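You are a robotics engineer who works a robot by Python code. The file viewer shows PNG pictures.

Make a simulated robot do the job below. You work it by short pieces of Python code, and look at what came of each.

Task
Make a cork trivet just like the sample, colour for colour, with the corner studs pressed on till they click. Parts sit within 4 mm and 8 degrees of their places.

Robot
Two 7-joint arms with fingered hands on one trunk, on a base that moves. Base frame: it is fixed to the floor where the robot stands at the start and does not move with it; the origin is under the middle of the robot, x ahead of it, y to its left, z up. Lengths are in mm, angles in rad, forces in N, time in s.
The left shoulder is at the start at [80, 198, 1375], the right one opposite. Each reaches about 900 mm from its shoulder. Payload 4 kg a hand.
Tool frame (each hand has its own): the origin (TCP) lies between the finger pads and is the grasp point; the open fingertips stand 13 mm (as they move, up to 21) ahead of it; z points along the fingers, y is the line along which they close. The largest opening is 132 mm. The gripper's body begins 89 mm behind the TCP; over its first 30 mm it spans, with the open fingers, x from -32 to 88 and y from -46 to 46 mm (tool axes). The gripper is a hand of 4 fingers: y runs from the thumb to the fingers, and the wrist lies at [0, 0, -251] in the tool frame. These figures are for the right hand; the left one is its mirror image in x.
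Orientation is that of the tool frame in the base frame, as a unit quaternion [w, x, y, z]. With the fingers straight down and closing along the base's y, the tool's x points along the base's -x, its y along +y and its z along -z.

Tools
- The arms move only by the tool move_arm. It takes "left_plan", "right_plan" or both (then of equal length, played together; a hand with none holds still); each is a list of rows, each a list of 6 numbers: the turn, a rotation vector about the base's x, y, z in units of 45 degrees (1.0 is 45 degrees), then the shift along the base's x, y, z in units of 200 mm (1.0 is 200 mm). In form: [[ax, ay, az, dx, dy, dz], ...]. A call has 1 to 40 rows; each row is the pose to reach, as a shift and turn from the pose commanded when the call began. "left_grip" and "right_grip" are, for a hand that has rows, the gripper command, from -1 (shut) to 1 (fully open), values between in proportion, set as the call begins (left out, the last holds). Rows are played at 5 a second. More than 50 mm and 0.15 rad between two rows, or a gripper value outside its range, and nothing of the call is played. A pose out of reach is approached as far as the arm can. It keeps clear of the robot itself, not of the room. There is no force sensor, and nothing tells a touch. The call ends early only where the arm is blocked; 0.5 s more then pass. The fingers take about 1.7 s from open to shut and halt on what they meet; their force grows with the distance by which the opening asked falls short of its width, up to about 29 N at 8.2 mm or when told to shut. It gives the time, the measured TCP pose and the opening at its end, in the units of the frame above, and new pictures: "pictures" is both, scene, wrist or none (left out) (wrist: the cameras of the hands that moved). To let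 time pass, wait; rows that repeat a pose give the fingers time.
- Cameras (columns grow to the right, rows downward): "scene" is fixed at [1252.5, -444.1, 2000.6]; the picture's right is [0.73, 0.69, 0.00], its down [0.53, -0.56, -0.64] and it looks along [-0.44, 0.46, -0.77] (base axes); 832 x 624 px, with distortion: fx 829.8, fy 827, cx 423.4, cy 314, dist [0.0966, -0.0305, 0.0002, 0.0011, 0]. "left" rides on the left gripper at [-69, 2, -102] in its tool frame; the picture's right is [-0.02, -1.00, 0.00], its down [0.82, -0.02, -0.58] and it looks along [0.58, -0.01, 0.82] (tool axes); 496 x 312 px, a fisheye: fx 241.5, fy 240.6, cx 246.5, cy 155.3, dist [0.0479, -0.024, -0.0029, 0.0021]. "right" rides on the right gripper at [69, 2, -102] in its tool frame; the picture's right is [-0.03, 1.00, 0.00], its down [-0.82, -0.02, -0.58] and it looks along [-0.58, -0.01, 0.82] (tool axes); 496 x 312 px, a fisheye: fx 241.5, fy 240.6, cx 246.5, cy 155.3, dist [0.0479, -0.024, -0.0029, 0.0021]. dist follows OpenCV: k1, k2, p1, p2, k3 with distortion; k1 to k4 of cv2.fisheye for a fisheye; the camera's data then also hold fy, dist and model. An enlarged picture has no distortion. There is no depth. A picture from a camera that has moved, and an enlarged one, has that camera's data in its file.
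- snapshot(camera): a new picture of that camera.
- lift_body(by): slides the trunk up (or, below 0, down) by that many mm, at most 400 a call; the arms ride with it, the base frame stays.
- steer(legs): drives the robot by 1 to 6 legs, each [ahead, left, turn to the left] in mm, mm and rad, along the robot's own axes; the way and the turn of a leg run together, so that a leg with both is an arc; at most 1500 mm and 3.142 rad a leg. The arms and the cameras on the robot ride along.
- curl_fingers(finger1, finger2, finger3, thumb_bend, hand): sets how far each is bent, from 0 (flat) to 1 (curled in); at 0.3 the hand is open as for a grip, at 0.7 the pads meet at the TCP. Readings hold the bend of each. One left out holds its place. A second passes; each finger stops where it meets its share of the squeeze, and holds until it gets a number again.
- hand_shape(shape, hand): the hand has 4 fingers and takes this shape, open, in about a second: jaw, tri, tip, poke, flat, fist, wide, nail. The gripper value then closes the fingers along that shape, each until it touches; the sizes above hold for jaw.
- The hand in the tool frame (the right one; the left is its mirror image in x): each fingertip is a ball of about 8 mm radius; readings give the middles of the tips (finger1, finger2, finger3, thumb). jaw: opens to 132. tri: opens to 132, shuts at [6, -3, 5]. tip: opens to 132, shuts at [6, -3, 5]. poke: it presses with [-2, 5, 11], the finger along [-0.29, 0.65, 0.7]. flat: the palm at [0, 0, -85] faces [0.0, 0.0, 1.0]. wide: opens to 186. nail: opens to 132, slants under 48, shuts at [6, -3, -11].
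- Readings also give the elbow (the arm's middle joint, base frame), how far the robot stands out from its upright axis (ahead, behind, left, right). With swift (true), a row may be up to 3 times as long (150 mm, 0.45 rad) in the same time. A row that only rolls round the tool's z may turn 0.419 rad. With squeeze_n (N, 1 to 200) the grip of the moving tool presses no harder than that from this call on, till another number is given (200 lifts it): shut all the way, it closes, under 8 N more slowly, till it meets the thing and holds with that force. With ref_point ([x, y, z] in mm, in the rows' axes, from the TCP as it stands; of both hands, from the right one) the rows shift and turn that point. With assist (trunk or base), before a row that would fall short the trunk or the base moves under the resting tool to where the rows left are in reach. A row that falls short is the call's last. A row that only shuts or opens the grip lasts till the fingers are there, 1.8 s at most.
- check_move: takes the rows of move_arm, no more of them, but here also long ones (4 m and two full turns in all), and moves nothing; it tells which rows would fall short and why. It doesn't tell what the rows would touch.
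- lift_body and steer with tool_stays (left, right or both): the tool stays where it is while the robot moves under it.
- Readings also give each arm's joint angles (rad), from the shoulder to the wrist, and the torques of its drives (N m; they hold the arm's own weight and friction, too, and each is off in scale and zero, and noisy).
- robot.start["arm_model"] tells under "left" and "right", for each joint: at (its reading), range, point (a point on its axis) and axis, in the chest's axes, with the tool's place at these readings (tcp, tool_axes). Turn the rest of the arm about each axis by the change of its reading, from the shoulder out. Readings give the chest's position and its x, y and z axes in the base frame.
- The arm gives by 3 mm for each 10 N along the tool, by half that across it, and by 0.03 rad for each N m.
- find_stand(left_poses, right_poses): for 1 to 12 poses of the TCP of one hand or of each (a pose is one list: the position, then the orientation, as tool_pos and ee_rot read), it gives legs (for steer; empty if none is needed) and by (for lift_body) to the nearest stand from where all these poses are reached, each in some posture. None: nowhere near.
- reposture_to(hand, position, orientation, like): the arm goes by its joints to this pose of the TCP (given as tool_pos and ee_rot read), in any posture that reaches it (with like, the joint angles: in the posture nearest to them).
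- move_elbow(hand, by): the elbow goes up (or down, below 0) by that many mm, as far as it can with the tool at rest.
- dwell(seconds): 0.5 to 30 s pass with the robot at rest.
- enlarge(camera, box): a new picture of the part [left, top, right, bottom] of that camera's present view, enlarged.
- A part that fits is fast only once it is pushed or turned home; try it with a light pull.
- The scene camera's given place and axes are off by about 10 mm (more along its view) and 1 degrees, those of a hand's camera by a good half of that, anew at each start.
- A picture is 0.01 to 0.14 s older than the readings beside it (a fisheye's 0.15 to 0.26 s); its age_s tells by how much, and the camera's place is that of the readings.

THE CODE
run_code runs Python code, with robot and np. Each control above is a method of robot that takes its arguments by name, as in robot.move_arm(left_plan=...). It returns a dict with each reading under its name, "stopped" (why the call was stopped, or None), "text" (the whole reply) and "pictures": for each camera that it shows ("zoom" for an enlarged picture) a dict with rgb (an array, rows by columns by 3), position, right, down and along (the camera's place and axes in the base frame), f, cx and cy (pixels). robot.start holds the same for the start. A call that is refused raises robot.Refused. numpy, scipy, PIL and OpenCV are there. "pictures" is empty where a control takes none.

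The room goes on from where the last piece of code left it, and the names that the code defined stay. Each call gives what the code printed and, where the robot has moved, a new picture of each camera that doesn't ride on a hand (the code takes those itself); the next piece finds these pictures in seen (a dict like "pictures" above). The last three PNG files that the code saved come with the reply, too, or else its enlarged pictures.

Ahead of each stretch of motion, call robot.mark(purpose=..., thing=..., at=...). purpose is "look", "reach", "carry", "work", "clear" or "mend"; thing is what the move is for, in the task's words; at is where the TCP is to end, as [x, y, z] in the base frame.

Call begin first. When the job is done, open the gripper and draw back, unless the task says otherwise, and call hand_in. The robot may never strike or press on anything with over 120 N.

Request:
begin()

```text
The code runs in /workdir/runs/start0.
time: 0.0
left_tool_pos: [382.7, 366.0, 1036.9]
left_ee_rot: [0.0, 0.0, 1.0, 0.001]
left_width: 131.9
left_shape: jaw
left_bend: [0.3, 0.3, 0.3, 0.3]
left_fingertips: [[-18.0, 74.4, 4.3], [17.4, 74.5, 4.8], [18.6, -74.2, 5.2], [-18.4, -73.8, 4.5]]
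left_joint angles: [0.508, -0.665, 1.66, 1.045, 1.223, -2.784, 2.286]
left_joint torques: [-0.55, 6.66, 11.26, 6.46, 0.12, 0.0, -0.04]
left_elbow: [129.8, 224.2, 1181.1]
right_tool_pos: [382.0, -73.1, 1036.6]
right_ee_rot: [0.0, 0.0, 1.0, 0.001]
right_width: 131.7
right_shape: jaw
right_bend: [0.3, 0.3, 0.3, 0.3]
right_fingertips: [[17.9, 73.5, 6.1], [-17.4, 74.1, 4.3], [-17.6, -73.9, 5.1], [18.2, -73.8, 5.4]]
right_joint angles: [-0.389, -0.757, 1.655, 1.164, 1.847, 2.861, 0.665]
right_joint torques: [-0.09, 4.02, 11.86, 6.38, -0.02, 0.27, 0.11]
right_elbow: [114.6, -184.4, 1174.8]
trunk travel left (down, up): [-784.0, 56.0]
robot x, y, heading: [-1.1, -3.7, -0.0]
stands out: [478.0, 275.0, 450.0, 314.0]
chest position: [0.6, 1.1, 1375.1]
chest axes: [[1.0, 0.0, -0.0012], [0.0, 1.0, -0.0005], [0.0012, 0.0005, 1.0]]
at 0 s; pictures: scene
```

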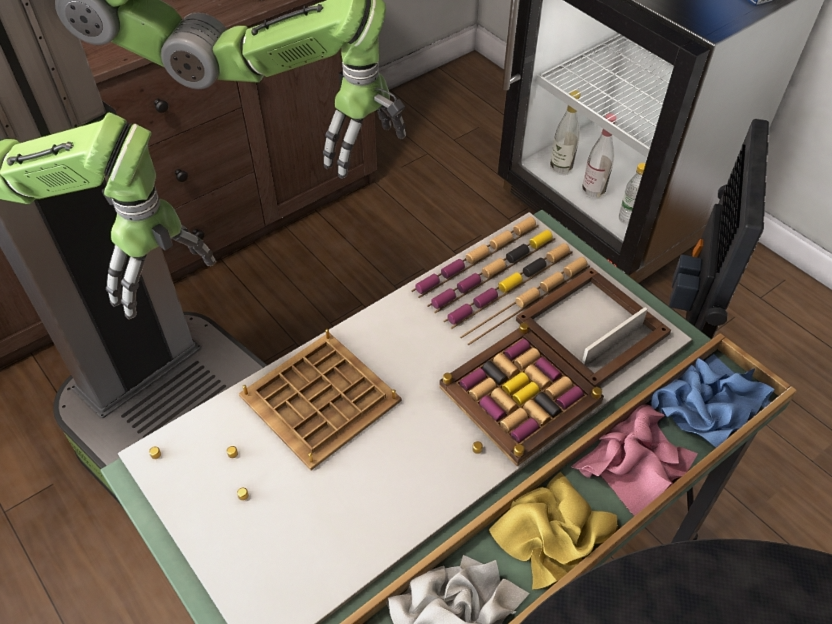

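```python
import json
from PIL import Image
print(robot.start.keys())
print(robot.start['arm_model'])
p=robot.start['pictures']['scene']; print({k:v for k,v in p.items() if k!='rgb'})
Z={}
for n,b in dict(tray=[230,320,410,475],sample=[430,315,610,470],corks=[400,205,600,355]).items():
    r=robot.enlarge(camera='scene',box=b)
    Z[n]=r['pictures']['zoom']; print(n,{k:v for k,v in Z[n].items() if k!='rgb'},Z[n]['rgb'].shape)
```

```text
dict_keys(['stopped', 'text', 'time', 'left_tool_pos', 'left_ee_rot', 'left_width', 'left_shape', 'left_bend', 'left_fingertips', 'left_joint angles', 'left_joint torques', 'left_elbow', 'right_tool_pos', 'right_ee_rot', 'right_width', 'right_shape', 'right_bend', 'right_fingertips', 'right_joint angles', 'right_joint torques', 'right_elbow', 'trunk travel left (down, up)', 'robot x, y, heading', 'stands out', 'chest position', 'chest axes', 'pictures', 'arm_model'])
{'left': {'at': [0.50754, -0.6648, 1.66051, 1.04615, 1.22348, -2.7845, 2.28673], 'range': [[-1.8675, 1.8675], [-1.15192, 2.16421], [-0.45379, 1.65806], [0.03491, 2.56563], [-2.86234, 2.86234], [-2.86234, 2.86234], [-3.00197, 3.00197]], 'point': [[78.3, 196.8, 100.4], [78.4, 196.8, 0.3], [-12.0, 146.5, -132.0], [128.4, 224.6, -192.9], [218.7, 274.8, -180.5], [380.1, 364.7, -86.1], [380.3, 364.8, -156.1]], 'axis': [[-0.0012, -0.0005, 1.0], [0.4861, -0.8739, 0.0001], [0.4861, -0.8739, 0.0001], [0.4861, -0.8739, 0.0001], [-0.7782, -0.4329, -0.455], [-0.5698, -0.6541, 0.4975], [-0.0022, -0.0021, 1.0]], 'slides': [False, False, False, False, False, False, False], 'tcp': [380.7, 365.2, -337.5], 'tool_axes': [[-1.0, 0.0005, -0.0022], [0.0005, 1.0, 0.0021], [0.0022, 0.0021, -1.0]]}, 'right': {'at': [-0.38938, -0.75782, 1.65405, 1.16448, 1.84673, 2.86007, 0.66532], 'range': [[-1.8675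, 1.8675], [-1.15192, 2.16421], [-0.45379, 1.65806], [0.03491, 2.56563], [-2.86234, 2.86234], [-2.86234, 2.86234], [-3.00197, 3.00197]], 'point': [[78.3, -198.3, 100.2], [78.4, -198.2, 0.1], [-28.3, -242.0, -122.0], [114.0, -183.6, -198.5], [209.4, -144.5, -184.3], [378.6, -75.1, -86.4], [378.8, -75.0, -156.4]], 'axis': [[0.0012, 0.0005, -1.0], [0.3796, -0.9252, 0.0], [0.3796, -0.9252, 0.0], [0.3796, -0.9252, 0.0], [0.8158, 0.3347, 0.4717], [0.682, 0.5349, -0.4987], [0.0016, 0.0007, -1.0]], 'slides': [False, False, False, False, False, False, False], 'tcp': [379.0, -74.9, -337.7], 'tool_axes': [[-1.0, 0.0, -0.0016], [0.0, 1.0, 0.0006], [0.0016, 0.0007, -1.0]]}}
{'position': array([1252.5, -444.1, 2000.6]), 'right': array([0.727 , 0.6866, 0.    ]), 'down': array([ 0.5296, -0.5607, -0.6364]), 'along': array([-0.437 ,  0.4627, -0.7713]), 'f': 829.8, 'cx': 423.4, 'cy': 314.0, 'fy': 827.0, 'dist': array([ 0.0966, -0.0305,  0.0002,  0.0011,  0.    ]), 'model': 'radial', 'age_s': 0.033}
tray {'position': array([1252.5, -444.1, 2000.6]), 'right': array([0.727 , 0.6866, 0.    ]), 'down': array([ 0.5296, -0.5607, -0.6364]), 'along': array([-0.437 ,  0.4627, -0.7713]), 'f': 3358.4, 'cx': 832.6, 'cy': -24.4, 'age_s': 0.033} (627, 832, 3)
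sample {'position': array([1252.5, -444.1, 2000.6]), 'right': array([0.727 , 0.6866, 0.    ]), 'down': array([ 0.5296, -0.5607, -0.6364]), 'along': array([-0.437 ,  0.4627, -0.7713]), 'f': 3356.7, 'cx': 27.3, 'cy': -4.0, 'age_s': 0.033} (627, 832, 3)
corks {'position': array([1252.5, -444.1, 2000.6]), 'right': array([0.727 , 0.6866, 0.    ]), 'down': array([ 0.5296, -0.5607, -0.6364]), 'along': array([-0.437 ,  0.4627, -0.7713]), 'f': 3462.2, 'cx': 98.1, 'cy': 455.6, 'age_s': 0.033} (627, 832, 3)
at 0 s; pictures: 002_zoom.png, 003_zoom.png, 004_zoom.png
```

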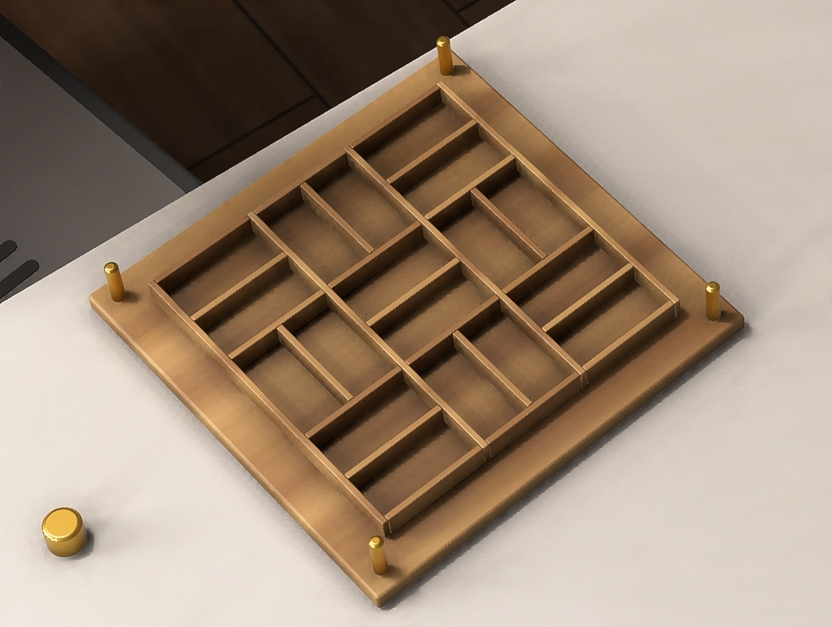

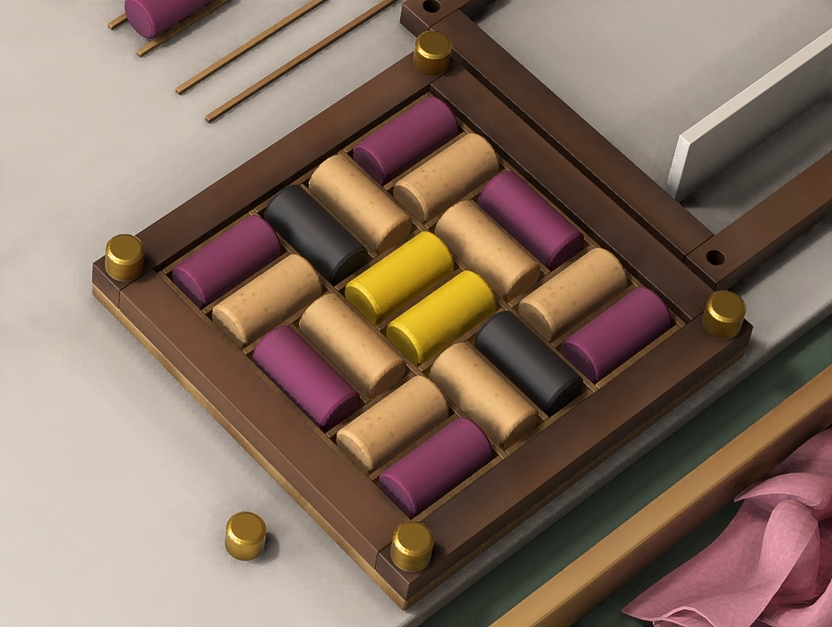

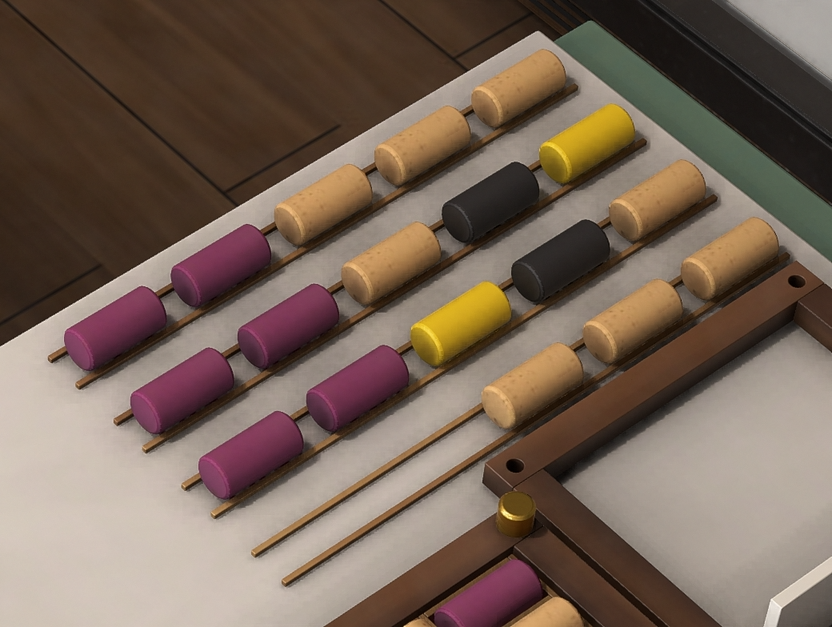

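```python
for n,b in dict(frame=[505,260,685,395],studs=[110,400,290,535],table=[380,180,800,495]).items():
    r=robot.enlarge(camera='scene',box=b)
    Z[n]=r['pictures']['zoom']; print(n,{k:v for k,v in Z[n].items() if k!='rgb'},Z[n]['rgb'].shape)
```

```text
frame {'position': array([1252.5, -444.1, 2000.6]), 'right': array([0.727 , 0.6866, 0.    ]), 'down': array([ 0.5296, -0.5607, -0.6364]), 'along': array([-0.437 ,  0.4627, -0.7713]), 'f': 3850.2, 'cx': -373.8, 'cy': 250.9, 'age_s': 0.033} (627, 832, 3)
studs {'position': array([1252.5, -444.1, 2000.6]), 'right': array([0.727 , 0.6866, 0.    ]), 'down': array([ 0.5296, -0.5607, -0.6364]), 'along': array([-0.437 ,  0.4627, -0.7713]), 'f': 3866.2, 'cx': 1445.3, 'cy': -397.0, 'age_s': 0.033} (627, 832, 3)
table {'position': array([1252.5, -444.1, 2000.6]), 'right': array([0.727 , 0.6866, 0.    ]), 'down': array([ 0.5296, -0.5607, -0.6364]), 'along': array([-0.437 ,  0.4627, -0.7713]), 'f': 1652.7, 'cx': 91.3, 'cy': 267.0, 'age_s': 0.033} (627, 832, 3)
at 0 s; pictures: 005_zoom.png, 006_zoom.png, 007_zoom.png
```

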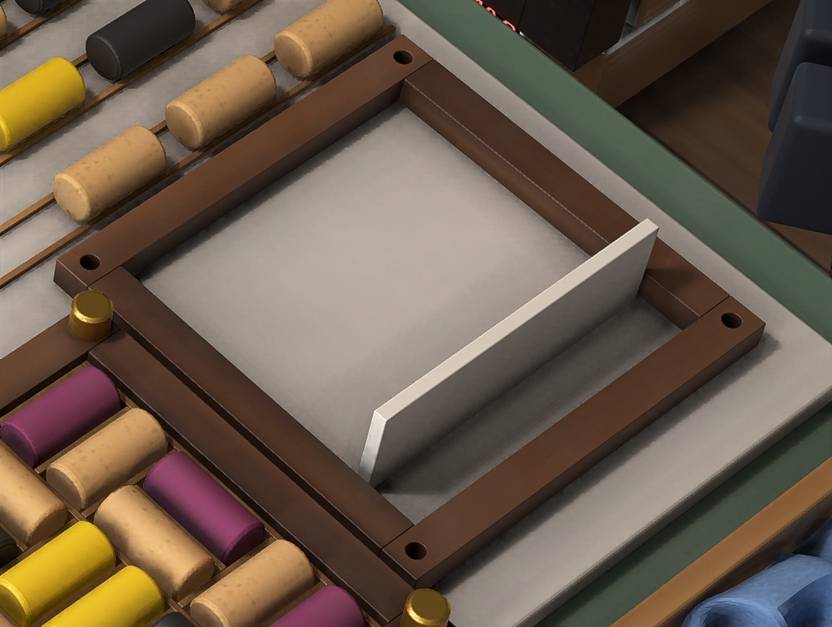

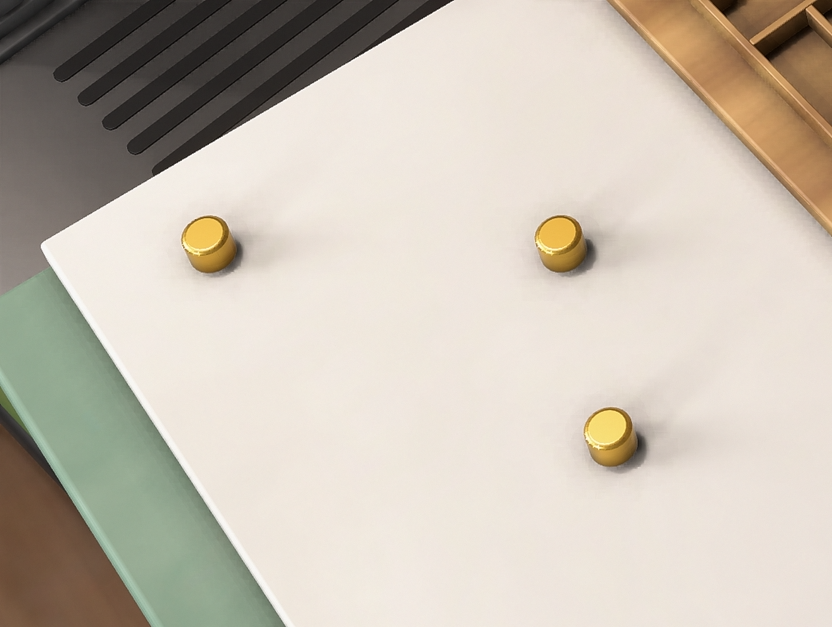

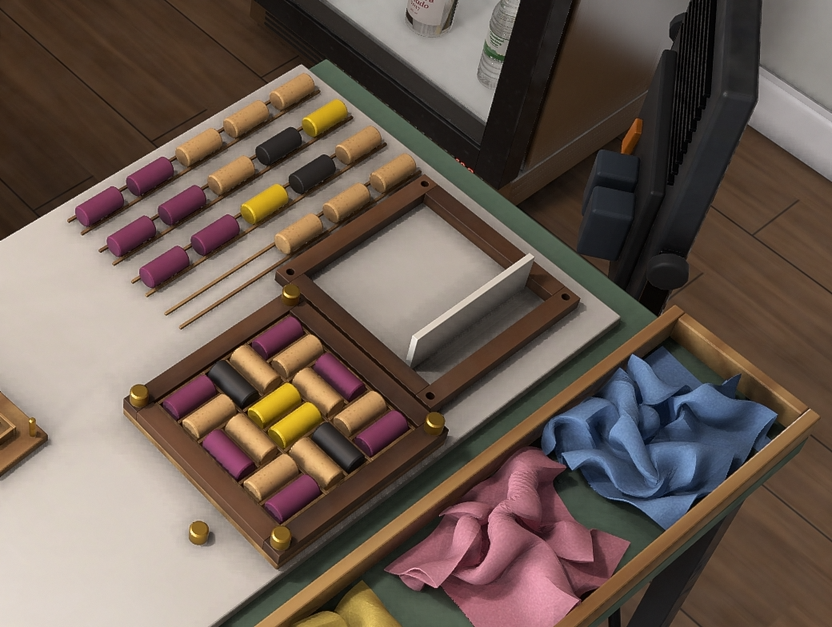

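```python
r=robot.enlarge(camera='scene',box=[565,295,665,370]); Z['plate']=r['pictures']['zoom']
Image.fromarray(Z['plate']['rgb']).save('a.png')
W0={}
for c in ['left','right']:
    r=robot.snapshot(camera=c); W0[c]=r['pictures'][c]
    print(c,{k:v for k,v in W0[c].items() if k!='rgb'})
    Image.fromarray(W0[c]['rgb']).resize((1488,936),Image.LANCZOS).save(c+'.png')
```

```text
left {'position': array([ 452.4,  369.3, 1139.2]), 'right': array([ 2.600e-02, -9.997e-01, -8.000e-04]), 'down': array([-0.8161, -0.0217,  0.5775]), 'along': array([-0.5773, -0.0144, -0.8164]), 'f': 241.5, 'cx': 246.5, 'cy': 155.3, 'fy': 240.6, 'dist': array([ 0.0479, -0.024 , -0.0029,  0.0021]), 'model': 'fisheye', 'age_s': 0.219}
right {'position': array([ 312.9,  -72. , 1138.8]), 'right': array([ 0.0263,  0.9997, -0.0012]), 'down': array([ 0.8163, -0.0208,  0.5773]), 'along': array([ 0.577 , -0.0161, -0.8165]), 'f': 241.5, 'cx': 246.5, 'cy': 155.3, 'fy': 240.6, 'dist': array([ 0.0479, -0.024 , -0.0029,  0.0021]), 'model': 'fisheye', 'age_s': 0.217}
at 0 s; pictures: a.png, left.png, right.png
```

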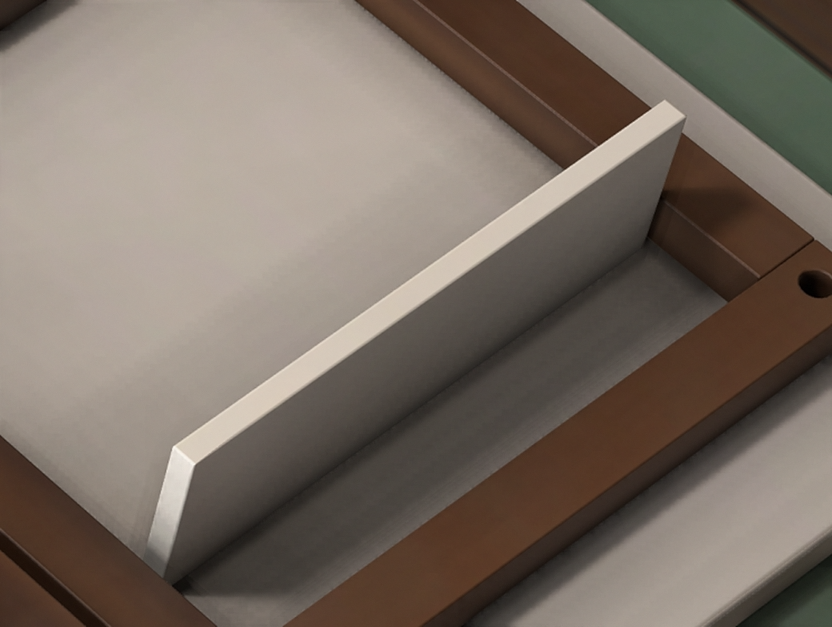

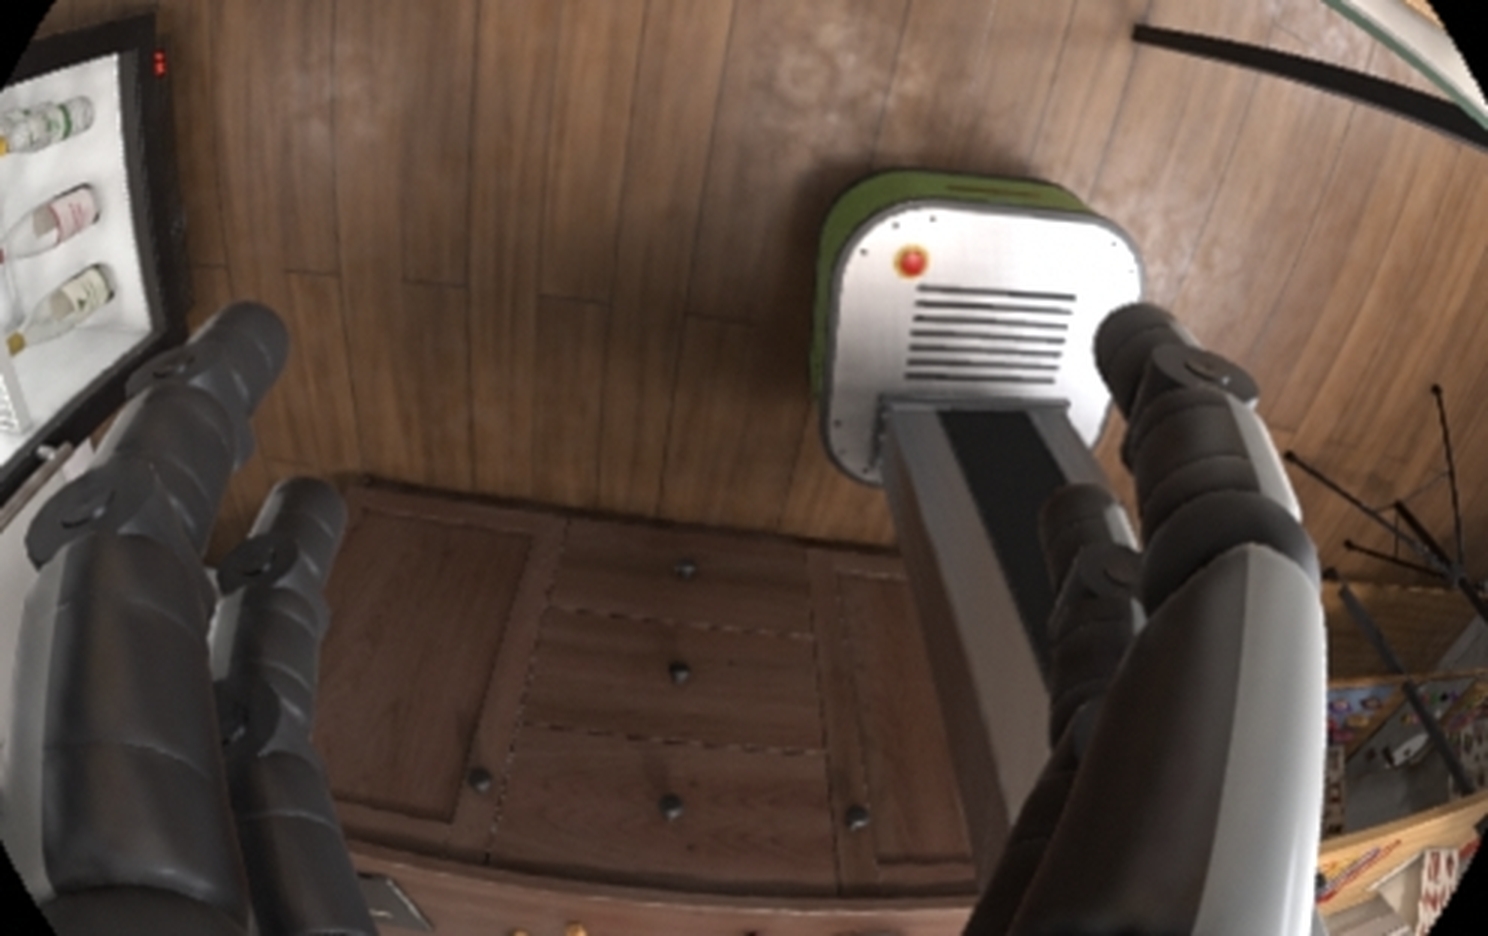

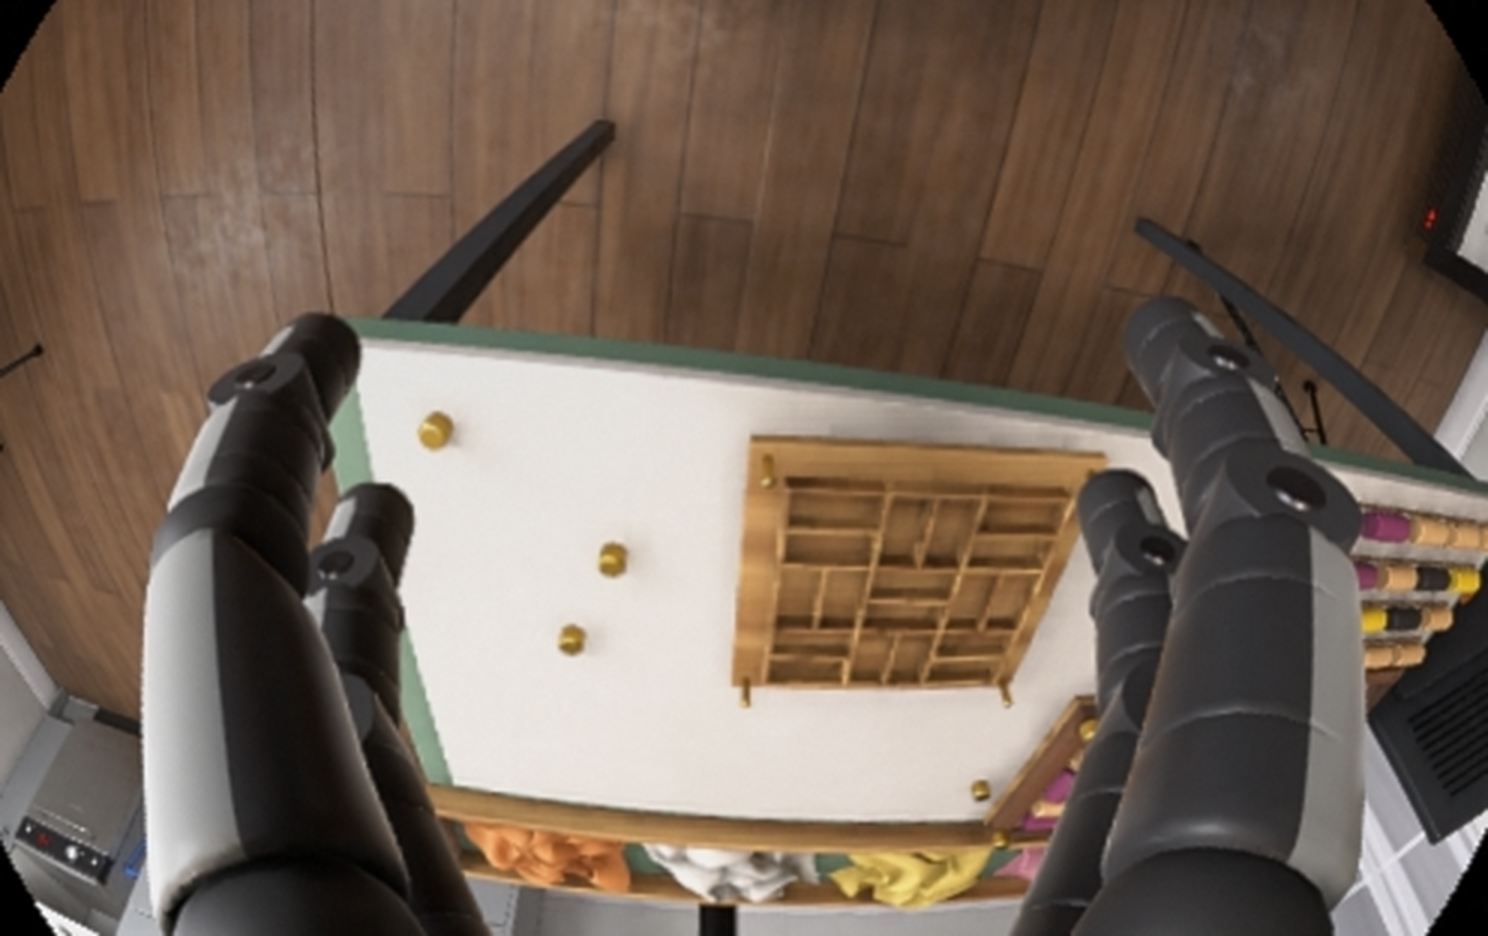

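```python
for n,b in dict(rtray=[232,132,382,245],rstuds=[120,120,250,225],rfar=[300,150,496,300]).items():
    r=robot.enlarge(camera='right',box=b)
    Z[n]=r['pictures']['zoom']; print(n,{k:v for k,v in Z[n].items() if k!='rgb'},Z[n]['rgb'].shape)
```

```text
rtray {'position': array([ 312.9,  -72. , 1138.8]), 'right': array([ 0.0263,  0.9997, -0.0012]), 'down': array([ 0.8163, -0.0208,  0.5773]), 'along': array([ 0.577 , -0.0161, -0.8165]), 'f': 695.9, 'cx': 43.3, 'cy': 134.8, 'age_s': 0.217} (496, 496, 3)
rstuds {'position': array([ 312.9,  -72. , 1138.8]), 'right': array([ 0.0263,  0.9997, -0.0012]), 'down': array([ 0.8163, -0.0208,  0.5773]), 'along': array([ 0.577 , -0.0161, -0.8165]), 'f': 824.9, 'cx': 483.6, 'cy': 180.4, 'age_s': 0.217} (496, 496, 3)
rfar {'position': array([ 312.9,  -72. , 1138.8]), 'right': array([ 0.0263,  0.9997, -0.0012]), 'down': array([ 0.8163, -0.0208,  0.5773]), 'along': array([ 0.577 , -0.0161, -0.8165]), 'f': 227.6, 'cx': 7.6, 'cy': 7.6, 'age_s': 0.217} (496, 496, 3)
at 0 s; pictures: 011_zoom.png, 012_zoom.png, 013_zoom.png
```

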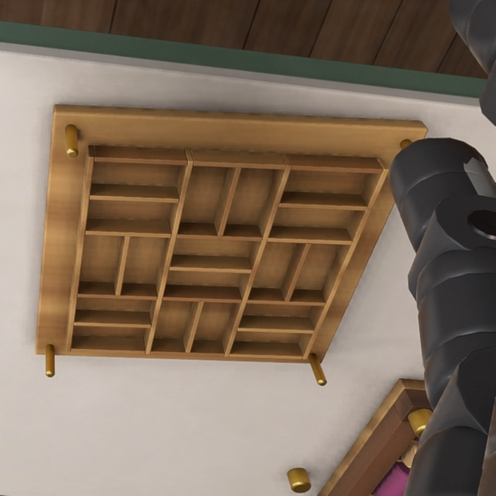

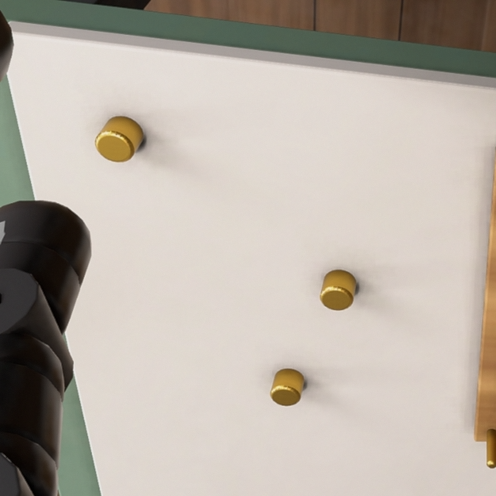

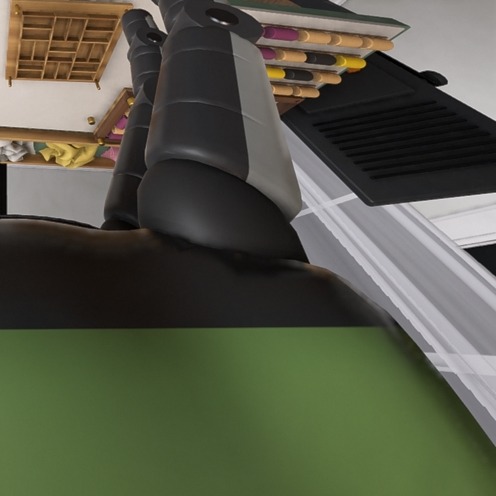

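```python
import cv2
from scipy.spatial.transform import Rotation as Rot
def ray(p,u,v):
    if 'dist' in p and p.get('dist') is not None:
        K=np.array([[p['f'],0,p['cx']],[0,p['fy'],p['cy']],[0,0,1.]])
        pt=np.array([[[u,v]]],float)
        if p['model']=='fisheye': x,y=cv2.fisheye.undistortPoints(pt,K,np.array(p['dist'])).ravel()
        else: x,y=cv2.undistortPoints(pt,K,np.array(p['dist'])).ravel()
    else: x,y=(u-p['cx'])/p['f'],(v-p['cy'])/p['f']
    d=x*np.array(p['right'])+y*np.array(p['down'])+np.array(p['along'])
    return np.array(p['position'],float),d/np.linalg.norm(d)
def onz(p,u,v,z):
    o,d=ray(p,u,v); return o+d*(z-o[2])/d[2]
def tri(*obs):
    A=np.zeros((3,3));b=np.zeros(3);rs=[]
    for p,u,v in obs:
        o,d=ray(p,u,v);M=np.eye(3)-np.outer(d,d);A+=M;b+=M@o;rs.append((o,M))
    X=np.linalg.solve(A,b); return X,[float(np.linalg.norm(M@(X-o))) for o,M in rs]
np.set_printoptions(precision=1,suppress=True)
pairs=[((Z['studs'],205,234),(Z['rstuds'],116,146)),((Z['studs'],558,234),(Z['rstuds'],337,297)),((Z['studs'],608,426),(Z['rstuds'],285,395)),
((Z['tray'],111,266),(Z['rtray'],72,153)),((Z['tray'],376,540),(Z['rtray'],50,374)),((Z['tray'],713,285),(Z['rtray'],322,382)),((Z['sample'],245,528),(Z['rtray'],301,487))]
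for a,b in pairs: print(tri(a,b))
```

```text
(array([ 491.3, -238.3,  851.4]), [9.107866002567514, 9.107866002567546])
(array([ 576.8, -156.2,  853.6]), [8.344317919635145, 8.3443179196352])
(array([ 645.5, -191. ,  853.6]), [7.252639103817907, 7.252639103817868])
(array([507.5, -72.1, 874.9]), [8.484639904155262, 8.484639904155227])
(array([679.1, -84.1, 872.8]), [6.51062383470798, 6.510623834707929])
(array([689.3,  85.5, 874.5]), [4.5560362680474285, 4.55603626804745])
(array([850. , 109.2, 855.4]), [3.6253974812176266, 3.625397481217684])
at 0 s; pictures: none, as the robot has not moved
```

```python
zt=838
def show(n,pts,z):
    P=np.array([onz(Z[n],u,v,z) for u,v in pts]); print(n,z);print(P); return P
P=show('tray',[(111,266),(376,540),(713,285),(443,40)],zt+36)
print(np.linalg.norm(P-np.roll(P,1,0),axis=1))
P=show('tray',[(151,284),(385,524),(679,301),(441,84)],zt+20)
print(np.linalg.norm(P-np.roll(P,1,0),axis=1))
P=show('tray',[(90,297),(379,597),(745,319),(455,53)],zt+10)
print(np.linalg.norm(P-np.roll(P,1,0),axis=1))
P=show('sample',[(124,248),(412,538),(724,305),(433,44)],zt+40)
print(np.linalg.norm(P-np.roll(P,1,0),axis=1))
P=show('frame',[(89,262),(415,550),(731,320),(403,57)],zt+14)
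print(np.linalg.norm(P-np.roll(P,1,0),axis=1))
P=show('frame',[(374,411),(386,419),(658,227),(646,219)],zt+50)
P=show('frame',[(372,487),(637,294)],zt)
P=show('corks',[(115,328),(221,265),(323,204),(422,146),(518,88),(182,390),(288,325),(391,263),(490,202),(587,143),(251,455),(358,388),(461,323),(560,260),(657,200),(532,386),(632,321),(729,258)],zt+12)
P=show('table',[(305,65),(621,321),(325,60),(678,308),(818,415)],zt)
P=show('studs',[(41,245)],zt)
```

```text
tray 874
[[506.2 -80.5 874. ]
 [679.3 -91.2 874. ]
 [690.4  80.7 874. ]
 [517.5  91.2 874. ]]
[172.1 173.5 172.2 173.2]
tray 858
[[514.5 -69.7 858. ]
 [668.4 -79.  858. ]
 [677.8  73.  858. ]
 [524.3  81.9 858. ]]
[152.  154.2 152.3 153.8]
tray 848
[[494.8 -87.8 848. ]
 [685.7 -99.  848. ]
 [698.8  89.9 848. ]
 [509.7 102.3 848. ]]
[190.7 191.2 189.3 189.5]
sample 878
[[736.8 159.5 878. ]
 [908.1 135.  878. ]
 [931.4 304.8 878. ]
 [761.2 329.3 878. ]]
[171.6 173.1 171.4 172. ]
frame 852
[[735.4 363.5 852. ]
 [906.9 339.3 852. ]
 [931.3 509.2 852. ]
 [760.  533.9 852. ]]
[172.2 173.3 171.6 173.1]
frame 888
[[870.7 354.7 888. ]
 [876.  354.7 888. ]
 [896.6 498.6 888. ]
 [891.1 498.8 888. ]]
frame 838
[[874.2 361.2 838. ]
 [893.7 506.8 838. ]]
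corks 850
[[555.6 304.7 850. ]
 [564.3 365.3 850. ]
 [572.9 425.6 850. ]
 [581.9 485.3 850. ]
 [590.2 545.9 850. ]
 [601.7 298.4 850. ]
 [610.3 358.9 850. ]
 [619.3 418.9 850. ]
 [627.7 479.1 850. ]
 [636.5 539.6 850. ]
 [648.3 291.6 850. ]
 [657.  352.2 850. ]
 [665.5 412.6 850. ]
 [673.7 472.8 850. ]
 [682.6 532.7 850. ]
 [711.7 405.4 850. ]
 [720.  465.8 850. ]
 [728.5 526.2 850. ]]
table 838
[[ 569.   595.3  838. ]
 [ 978.5  531.1  838. ]
 [ 579.2  615.   838. ]
 [1007.6  578.8  838. ]
 [1154.4  558.6  838. ]]
studs 838
[[ 439.7 -284.7  838. ]]
at 0 s; pictures: none, as the robot has not moved
```

```python
for n,b in dict(rh=[75,185,245,325],lh=[290,60,440,185],ck=[405,255,505,330]).items():
    r=robot.enlarge(camera='scene',box=b)
    Z[n]=r['pictures']['zoom']; print(n,{k:v for k,v in Z[n].items() if k in('f','cx','cy')},Z[n]['rgb'].shape)
```

```text
rh {'f': 3726.5, 'cx': 1585.6, 'cy': 577.8} (627, 832, 3)
lh {'f': 4204.0, 'cx': 710.6, 'cy': 1280.3} (627, 832, 3)
ck {'f': 6909.4, 'cx': 153.3, 'cy': 492.9} (627, 832, 3)
at 0 s; pictures: 014_zoom.png, 015_zoom.png, 016_zoom.png
```

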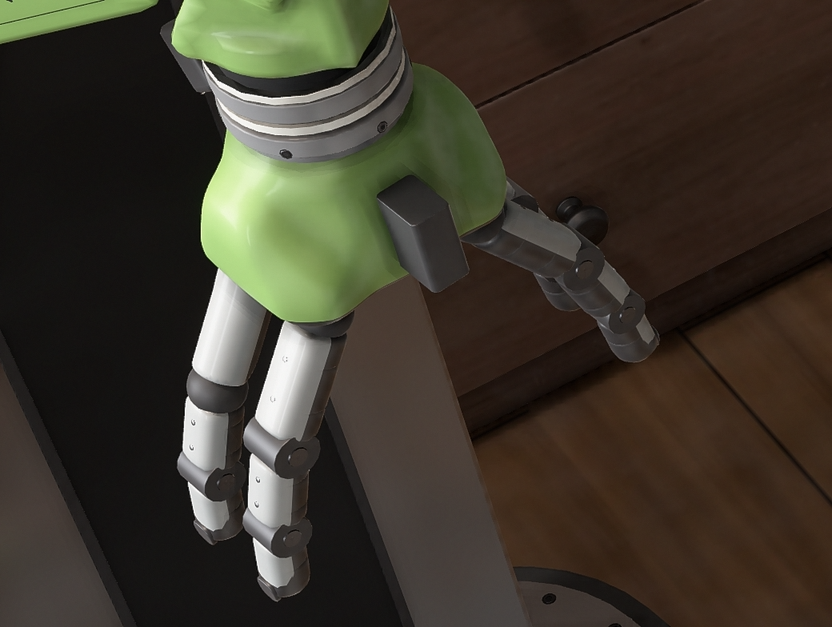

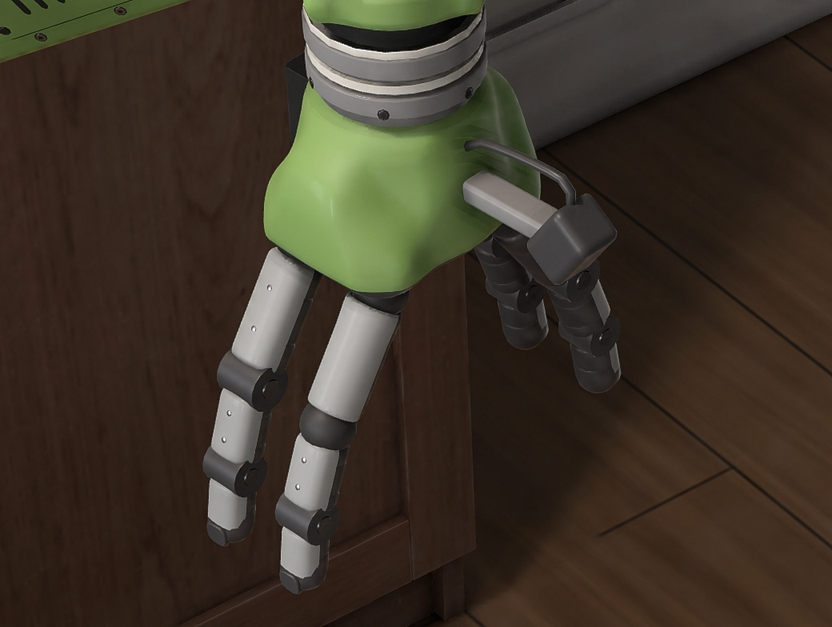

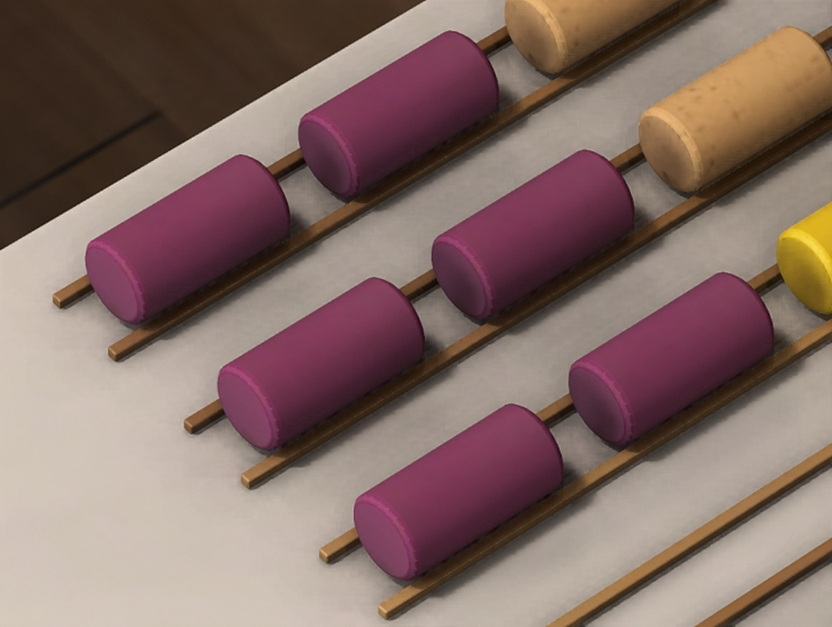

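```python
from scipy.optimize import least_squares
AM=robot.start['arm_model']
def fk(h,q):
    m=AM[h];R=np.eye(3);t=np.zeros(3);pts=[]
    for i in range(7):
        a=np.array(m['axis'][i]);a=a/np.linalg.norm(a);p=np.array(m['point'][i])
        pts.append(R@p+t)
        Ri=Rot.from_rotvec(a*(q[i]-m['at'][i])).as_matrix()
        t=R@(p-Ri@p)+t;R=R@Ri
    return R@np.array(m['tcp'])+t,R@np.array(m['tool_axes']).T,pts
def Rdown(yaw): return Rot.from_euler('z',yaw,degrees=True).as_matrix()@np.diag([-1.,1,-1])
def ik(h,p,R,q0=None):
    m=AM[h];rg=np.array(m['range']);q0=np.array(m['at']) if q0 is None else np.array(q0)
    q0=np.clip(q0,rg[:,0]+.03,rg[:,1]-.03)
    def f(q):
        pp,RR,_=fk(h,q);return np.r_[pp-p,200*Rot.from_matrix(RR@R.T).as_rotvec(),0.3*(q-q0)]
    s=least_squares(f,q0,bounds=(rg[:,0]+.02,rg[:,1]-.02));return s.x,np.linalg.norm(s.fun[:6])
def toch(P,yaw,base,zc):
    Rb=Rot.from_euler('z',base[2],degrees=True).as_matrix()
    return Rb.T@(np.array(P,float)-[base[0],base[1],zc]),Rb.T@Rdown(yaw)
T=[('left',(555,305,850),-8),('left',(555,305,950),-8),('left',(590,546,850),-8),('left',(728,526,850),-8),('left',(728,526,950),-8),('left',(535,-50,850),-4),('left',(535,-50,950),-4),('left',(545,60,950),-94),('left',(660,-60,850),-4),('left',(660,-60,850),-94),('left',(748,449,850),-98),('left',(748,449,960),-98),('left',(850,109,850),-8),
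('right',(490,-238,850),0),('right',(490,-238,930),0),('right',(645,-191,850),0),('right',(506,-80,930),0),('right',(690,80,900),0),('right',(850,109,850),0)]
for base,zc in [((150,50,-8),1375),((200,50,-8),1375),((200,100,-8),1375),((170,100,-8),1330)]:
    print(base,zc)
    for h,P,y in T:
        p,R=toch(P,y,base,zc);q,e=ik(h,p,R);print('  ',h,P,y,np.array2string(q,precision=2),round(e,1))
```

```text
(150, 50, -8) 1375
   left (555, 305, 850) -8 [ 0.37 -0.67  1.12  1.21  0.69 -2.05  1.89] 0.0
   left (555, 305, 950) -8 [ 0.37 -0.75  1.33  1.33  0.97 -2.48  2.16] 0.0
   left (590, 546, 850) -8 [ 0.89  0.01  0.82  0.79  0.65 -1.99  1.34] 0.0
   left (728, 526, 850) -8 [ 0.69  0.62  0.35  0.48  0.54 -1.74  1.41] 0.0
   left (728, 526, 950) -8 [ 0.69  0.5   0.63  0.59  0.74 -2.14  1.62] 0.0
   left (535, -50, 850) -4 [-0.65 -0.32  1.11  0.83  0.65 -1.98  2.94] 0.0
   left (535, -50, 950) -4 [-0.64 -0.48  1.64  0.56  0.73 -2.1   2.98] 6.1
   left (545, 60, 950) -94 [-0.4  -0.53  1.16  1.34  1.06 -2.59  1.53] 0.0
   left (660, -60, 850) -4 [-0.49  0.23  0.74  0.58  0.6  -1.87  2.73] 0.0
   left (660, -60, 850) -94 [-0.49  0.25  0.66  0.67  0.62 -1.91  1.18] 0.0
   left (748, 449, 850) -98 [ 0.55  0.49  0.43  0.59  0.58 -1.83  0.03] 0.0
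   left (748, 449, 960) -98 [ 0.55  0.43  0.63  0.77  0.84 -2.3   0.29] 0.0
   left (850, 109, 850) -8 [-0.07  1.14 -0.21  0.33  0.41 -1.43  2.05] 13.1
   right (490, -238, 850) 0 [ 0.13 -0.71  1.14  1.23  2.46  2.04  0.61] 0.0
   right (490, -238, 930) 0 [ 0.13 -0.79  1.32  1.32  2.26  2.36  0.42] 0.0
   right (645, -191, 850) 0 [-0.06 -0.05  0.87  0.81  2.48  1.99  0.84] 0.0
   right (506, -80, 930) 0 [-0.39 -0.67  1.22  1.34  2.21  2.42  0.89] 0.0
   right (690, 80, 900) 0 [-0.59  0.47  0.56  0.61  2.48  2.    1.36] 0.0
   right (850, 109, 850) 0 [-0.53  1.15 -0.21  0.33  2.81  1.2   1.63] 72.5
(200, 50, -8) 1375
   left (555, 305, 850) -8 [ 0.42 -0.85  1.12  1.38  0.68 -2.03  1.83] 0.0
   left (555, 305, 950) -8 [ 0.42 -0.92  1.29  1.55  0.97 -2.49  2.13] 0.0
   left (590, 546, 850) -8 [ 0.97 -0.15  0.9   0.9   0.68 -2.03  1.28] 0.0
   left (728, 526, 850) -8 [ 0.74  0.32  0.61  0.62  0.6  -1.88  1.43] 0.0
   left (728, 526, 950) -8 [ 0.74  0.26  0.82  0.72  0.82 -2.26  1.64] 0.0
   left (535, -50, 850) -4 [-0.75 -0.55  1.4   0.68  0.59 -1.86  2.98] 0.0
   left (535, -50, 950) -4 [-0.7  -0.71  1.64  0.81  0.75 -2.08  2.98] 23.0
   left (545, 60, 950) -94 [-0.49 -0.7   1.18  1.49  1.07 -2.6   1.62] 0.0
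   left (660, -60, 850) -4 [-0.55  0.    0.91  0.67  0.63 -1.93  2.82] 0.0
   left (660, -60, 850) -94 [-0.55  0.03  0.8   0.79  0.65 -1.98  1.28] 0.0
   left (748, 449, 850) -98 [ 0.59  0.22  0.63  0.76  0.64 -1.96  0.05] 0.0
   left (748, 449, 960) -98 [ 0.59  0.21  0.75  0.96  0.96 -2.46  0.36] 0.0
   left (850, 109, 850) -8 [-0.09  0.65  0.34  0.44  0.53 -1.72  2.18] 0.0
   right (490, -238, 850) 0 [ 0.19 -0.89  1.15  1.39  2.47  2.01  0.58] 0.0
   right (490, -238, 930) 0 [ 0.19 -0.97  1.3   1.51  2.27  2.34  0.38] 0.0
   right (645, -191, 850) 0 [-0.05 -0.29  1.    0.95  2.46  2.04  0.8 ] 0.0
   right (506, -80, 930) 0 [-0.43 -0.85  1.2   1.54  2.21  2.43  0.93] 0.0
   right (690, 80, 900) 0 [-0.63  0.2   0.76  0.75  2.41  2.12  1.34] 0.0
   right (850, 109, 850) 0 [-0.56  1.15 -0.21  0.33  2.78  1.31  1.62] 43.0
(200, 100, -8) 1375
   left (555, 305, 850) -8 [ 0.22 -0.9   1.14  1.4   0.67 -2.01  2.02] 0.0
   left (555, 305, 950) -8 [ 0.22 -0.98  1.32  1.56  0.95 -2.45  2.3 ] 0.0
   left (590, 546, 850) -8 [ 0.88 -0.32  0.98  1.01  0.69 -2.06  1.38] 0.0
   left (728, 526, 850) -8 [ 0.66  0.17  0.73  0.69  0.63 -1.93  1.54] 0.0
   left (728, 526, 950) -8 [ 0.66  0.12  0.94  0.78  0.85 -2.32  1.77] 0.0
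   left (535, -50, 850) -4 [-0.83 -0.36  1.53  0.23  0.51 -1.69  2.98] 0.0
   left (535, -50, 950) -4 [-0.77 -0.48  1.64  0.52  0.72 -2.    2.98] 28.7
   left (545, 60, 950) -94 [-0.61 -0.6   1.21  1.34  1.03 -2.56  1.71] 0.0
   left (660, -60, 850) -4 [-0.63  0.19  0.77  0.59  0.6  -1.88  2.87] 0.0
   left (660, -60, 850) -94 [-0.63  0.21  0.69  0.68  0.62 -1.92  1.32] 0.0
   left (748, 449, 850) -98 [ 0.5   0.11  0.69  0.82  0.66 -2.    0.16] 0.0
   left (748, 449, 960) -98 [ 0.5   0.12  0.8   1.03  1.   -2.52  0.51] 0.0
   left (850, 109, 850) -8 [-0.17  0.79  0.19  0.4   0.5  -1.65  2.24] 0.0
   right (490, -238, 850) 0 [ 0.36 -0.83  1.17  1.3   2.47  2.01  0.4 ] 0.0
   right (490, -238, 930) 0 [ 0.36 -0.92  1.35  1.41  2.28  2.33  0.21] 0.0
   right (645, -191, 850) 0 [ 0.07 -0.26  0.99  0.92  2.46  2.03  0.68] 0.0
   right (506, -80, 930) 0 [-0.25 -0.91  1.23  1.55  2.23  2.4   0.77] 0.0
   right (690, 80, 900) 0 [-0.54  0.09  0.84  0.81  2.39  2.16  1.22] 0.0
   right (850, 109, 850) 0 [-0.49  1.14 -0.21  0.33  2.76  1.36  1.53] 31.4
(170, 100, -8) 1330
   left (555, 305, 850) -8 [ 0.21 -0.83  1.22  1.38  0.79 -2.21  2.14] 0.0
   left (555, 305, 950) -8 [ 0.21 -0.94  1.53  1.4   1.09 -2.63  2.44] 0.0
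   left (590, 546, 850) -8 [ 0.83 -0.24  1.03  0.99  0.79 -2.22  1.53] 0.0
   left (728, 526, 850) -8 [ 0.63  0.27  0.73  0.66  0.69 -2.05  1.63] 0.0
   left (728, 526, 950) -8 [ 0.63  0.26  0.92  0.72  0.94 -2.44  1.88] 0.0
   left (535, -50, 850) -4 [-0.77 -0.3   1.59  0.22  0.57 -1.82  2.98] 0.0
   left (535, -50, 950) -4 [-0.71 -0.37  1.64  0.51  0.79 -2.13  2.98] 34.6
   left (545, 60, 950) -94 [-0.55 -0.53  1.34  1.23  1.23 -2.79  1.85] 0.0
   left (660, -60, 850) -4 [-0.59  0.27  0.79  0.56  0.66 -2.    2.89] 0.0
   left (660, -60, 850) -94 [-0.59  0.29  0.7   0.67  0.69 -2.05  1.35] 0.0
   left (748, 449, 850) -98 [ 0.48  0.23  0.68  0.8   0.73 -2.13  0.26] 0.0
   left (748, 449, 960) -98 [ 0.48  0.29  0.73  1.    1.16 -2.71  0.69] 0.0
   left (850, 109, 850) -8 [-0.16  1.02  0.02  0.36  0.51 -1.68  2.23] 0.0
   right (490, -238, 850) 0 [ 0.31 -0.77  1.26  1.28  2.36  2.2   0.34] 0.0
   right (490, -238, 930) 0 [ 0.31 -0.87  1.51  1.29  2.16  2.5   0.14] 0.0
   right (645, -191, 850) 0 [ 0.06 -0.15  1.02  0.88  2.38  2.17  0.62] 0.0
   right (506, -80, 930) 0 [-0.23 -0.85  1.4   1.43  2.07  2.6   0.6 ] 0.0
   right (690, 80, 900) 0 [-0.52  0.22  0.83  0.76  2.32  2.28  1.12] 0.0
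   right (850, 109, 850) 0 [-0.47  1.22 -0.21  0.33  2.74  1.42  1.5 ] 37.6
at 0 s; pictures: none, as the robot has not moved
```

```python
print('legs',onz(W0['right'],605/3,125/3,0),onz(W0['right'],1142/3,225/3,0))
robot.mark(purpose='reach',thing='corks',at=[630,359,1037])
r=robot.steer(legs=[[196,64,-0.14]])
print(r['text'])
S=r
def snap(c,name=None,k=3):
    p=robot.snapshot(camera=c)['pictures'][c]
    if name: Image.fromarray(p['rgb']).resize((p['rgb'].shape[1]*k,p['rgb'].shape[0]*k),Image.LANCZOS).save(name)
    return p
W1={c:snap(c,c+'.png') for c in ['left','right']}
```

```text
legs [ 471.2 -283.4    0. ] [622.2 616.7   0. ]
time: 2.3
left_tool_pos: [634.1, 356.7, 1034.4]
left_ee_rot: [-0.001, 0.073, 0.997, 0.0]
left_width: 131.9
left_shape: jaw
left_bend: [0.3, 0.3, 0.3, 0.3]
left_fingertips: [[-18.0, 74.4, 4.3], [17.4, 74.5, 4.8], [18.6, -74.2, 5.2], [-18.4, -73.8, 4.5]]
left_joint angles: [0.508, -0.661, 1.662, 1.042, 1.223, -2.786, 2.286]
left_joint torques: [0.12, 6.29, 11.02, 6.93, 0.16, -0.18, -0.05]
left_elbow: [362.7, 253.7, 1182.9]
right_tool_pos: [571.0, -78.3, 1035.6]
right_ee_rot: [-0.002, 0.072, 0.997, -0.001]
right_width: 131.7
right_shape: jaw
right_bend: [0.3, 0.3, 0.3, 0.3]
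right_fingertips: [[17.9, 73.5, 6.1], [-17.4, 74.1, 4.3], [-17.6, -73.9, 5.1], [18.2, -73.8, 5.4]]
right_joint angles: [-0.389, -0.757, 1.656, 1.159, 1.847, 2.861, 0.663]
right_joint torques: [-0.69, 3.55, 12.17, 7.11, -0.1, 0.27, 0.18]
right_elbow: [289.5, -148.3, 1176.0]
trunk travel left (down, up): [-784.0, 56.0]
robot x, y, heading: [204.3, 48.7, -0.141]
stands out: [480.0, 275.0, 450.0, 313.0]
chest position: [206.4, 51.1, 1374.5]
chest axes: [[0.9897, -0.143, -0.003], [0.143, 0.9897, -0.001], [0.0031, 0.0005, 1.0]]
at 2 s; pictures: scene, left.png, right.png
```

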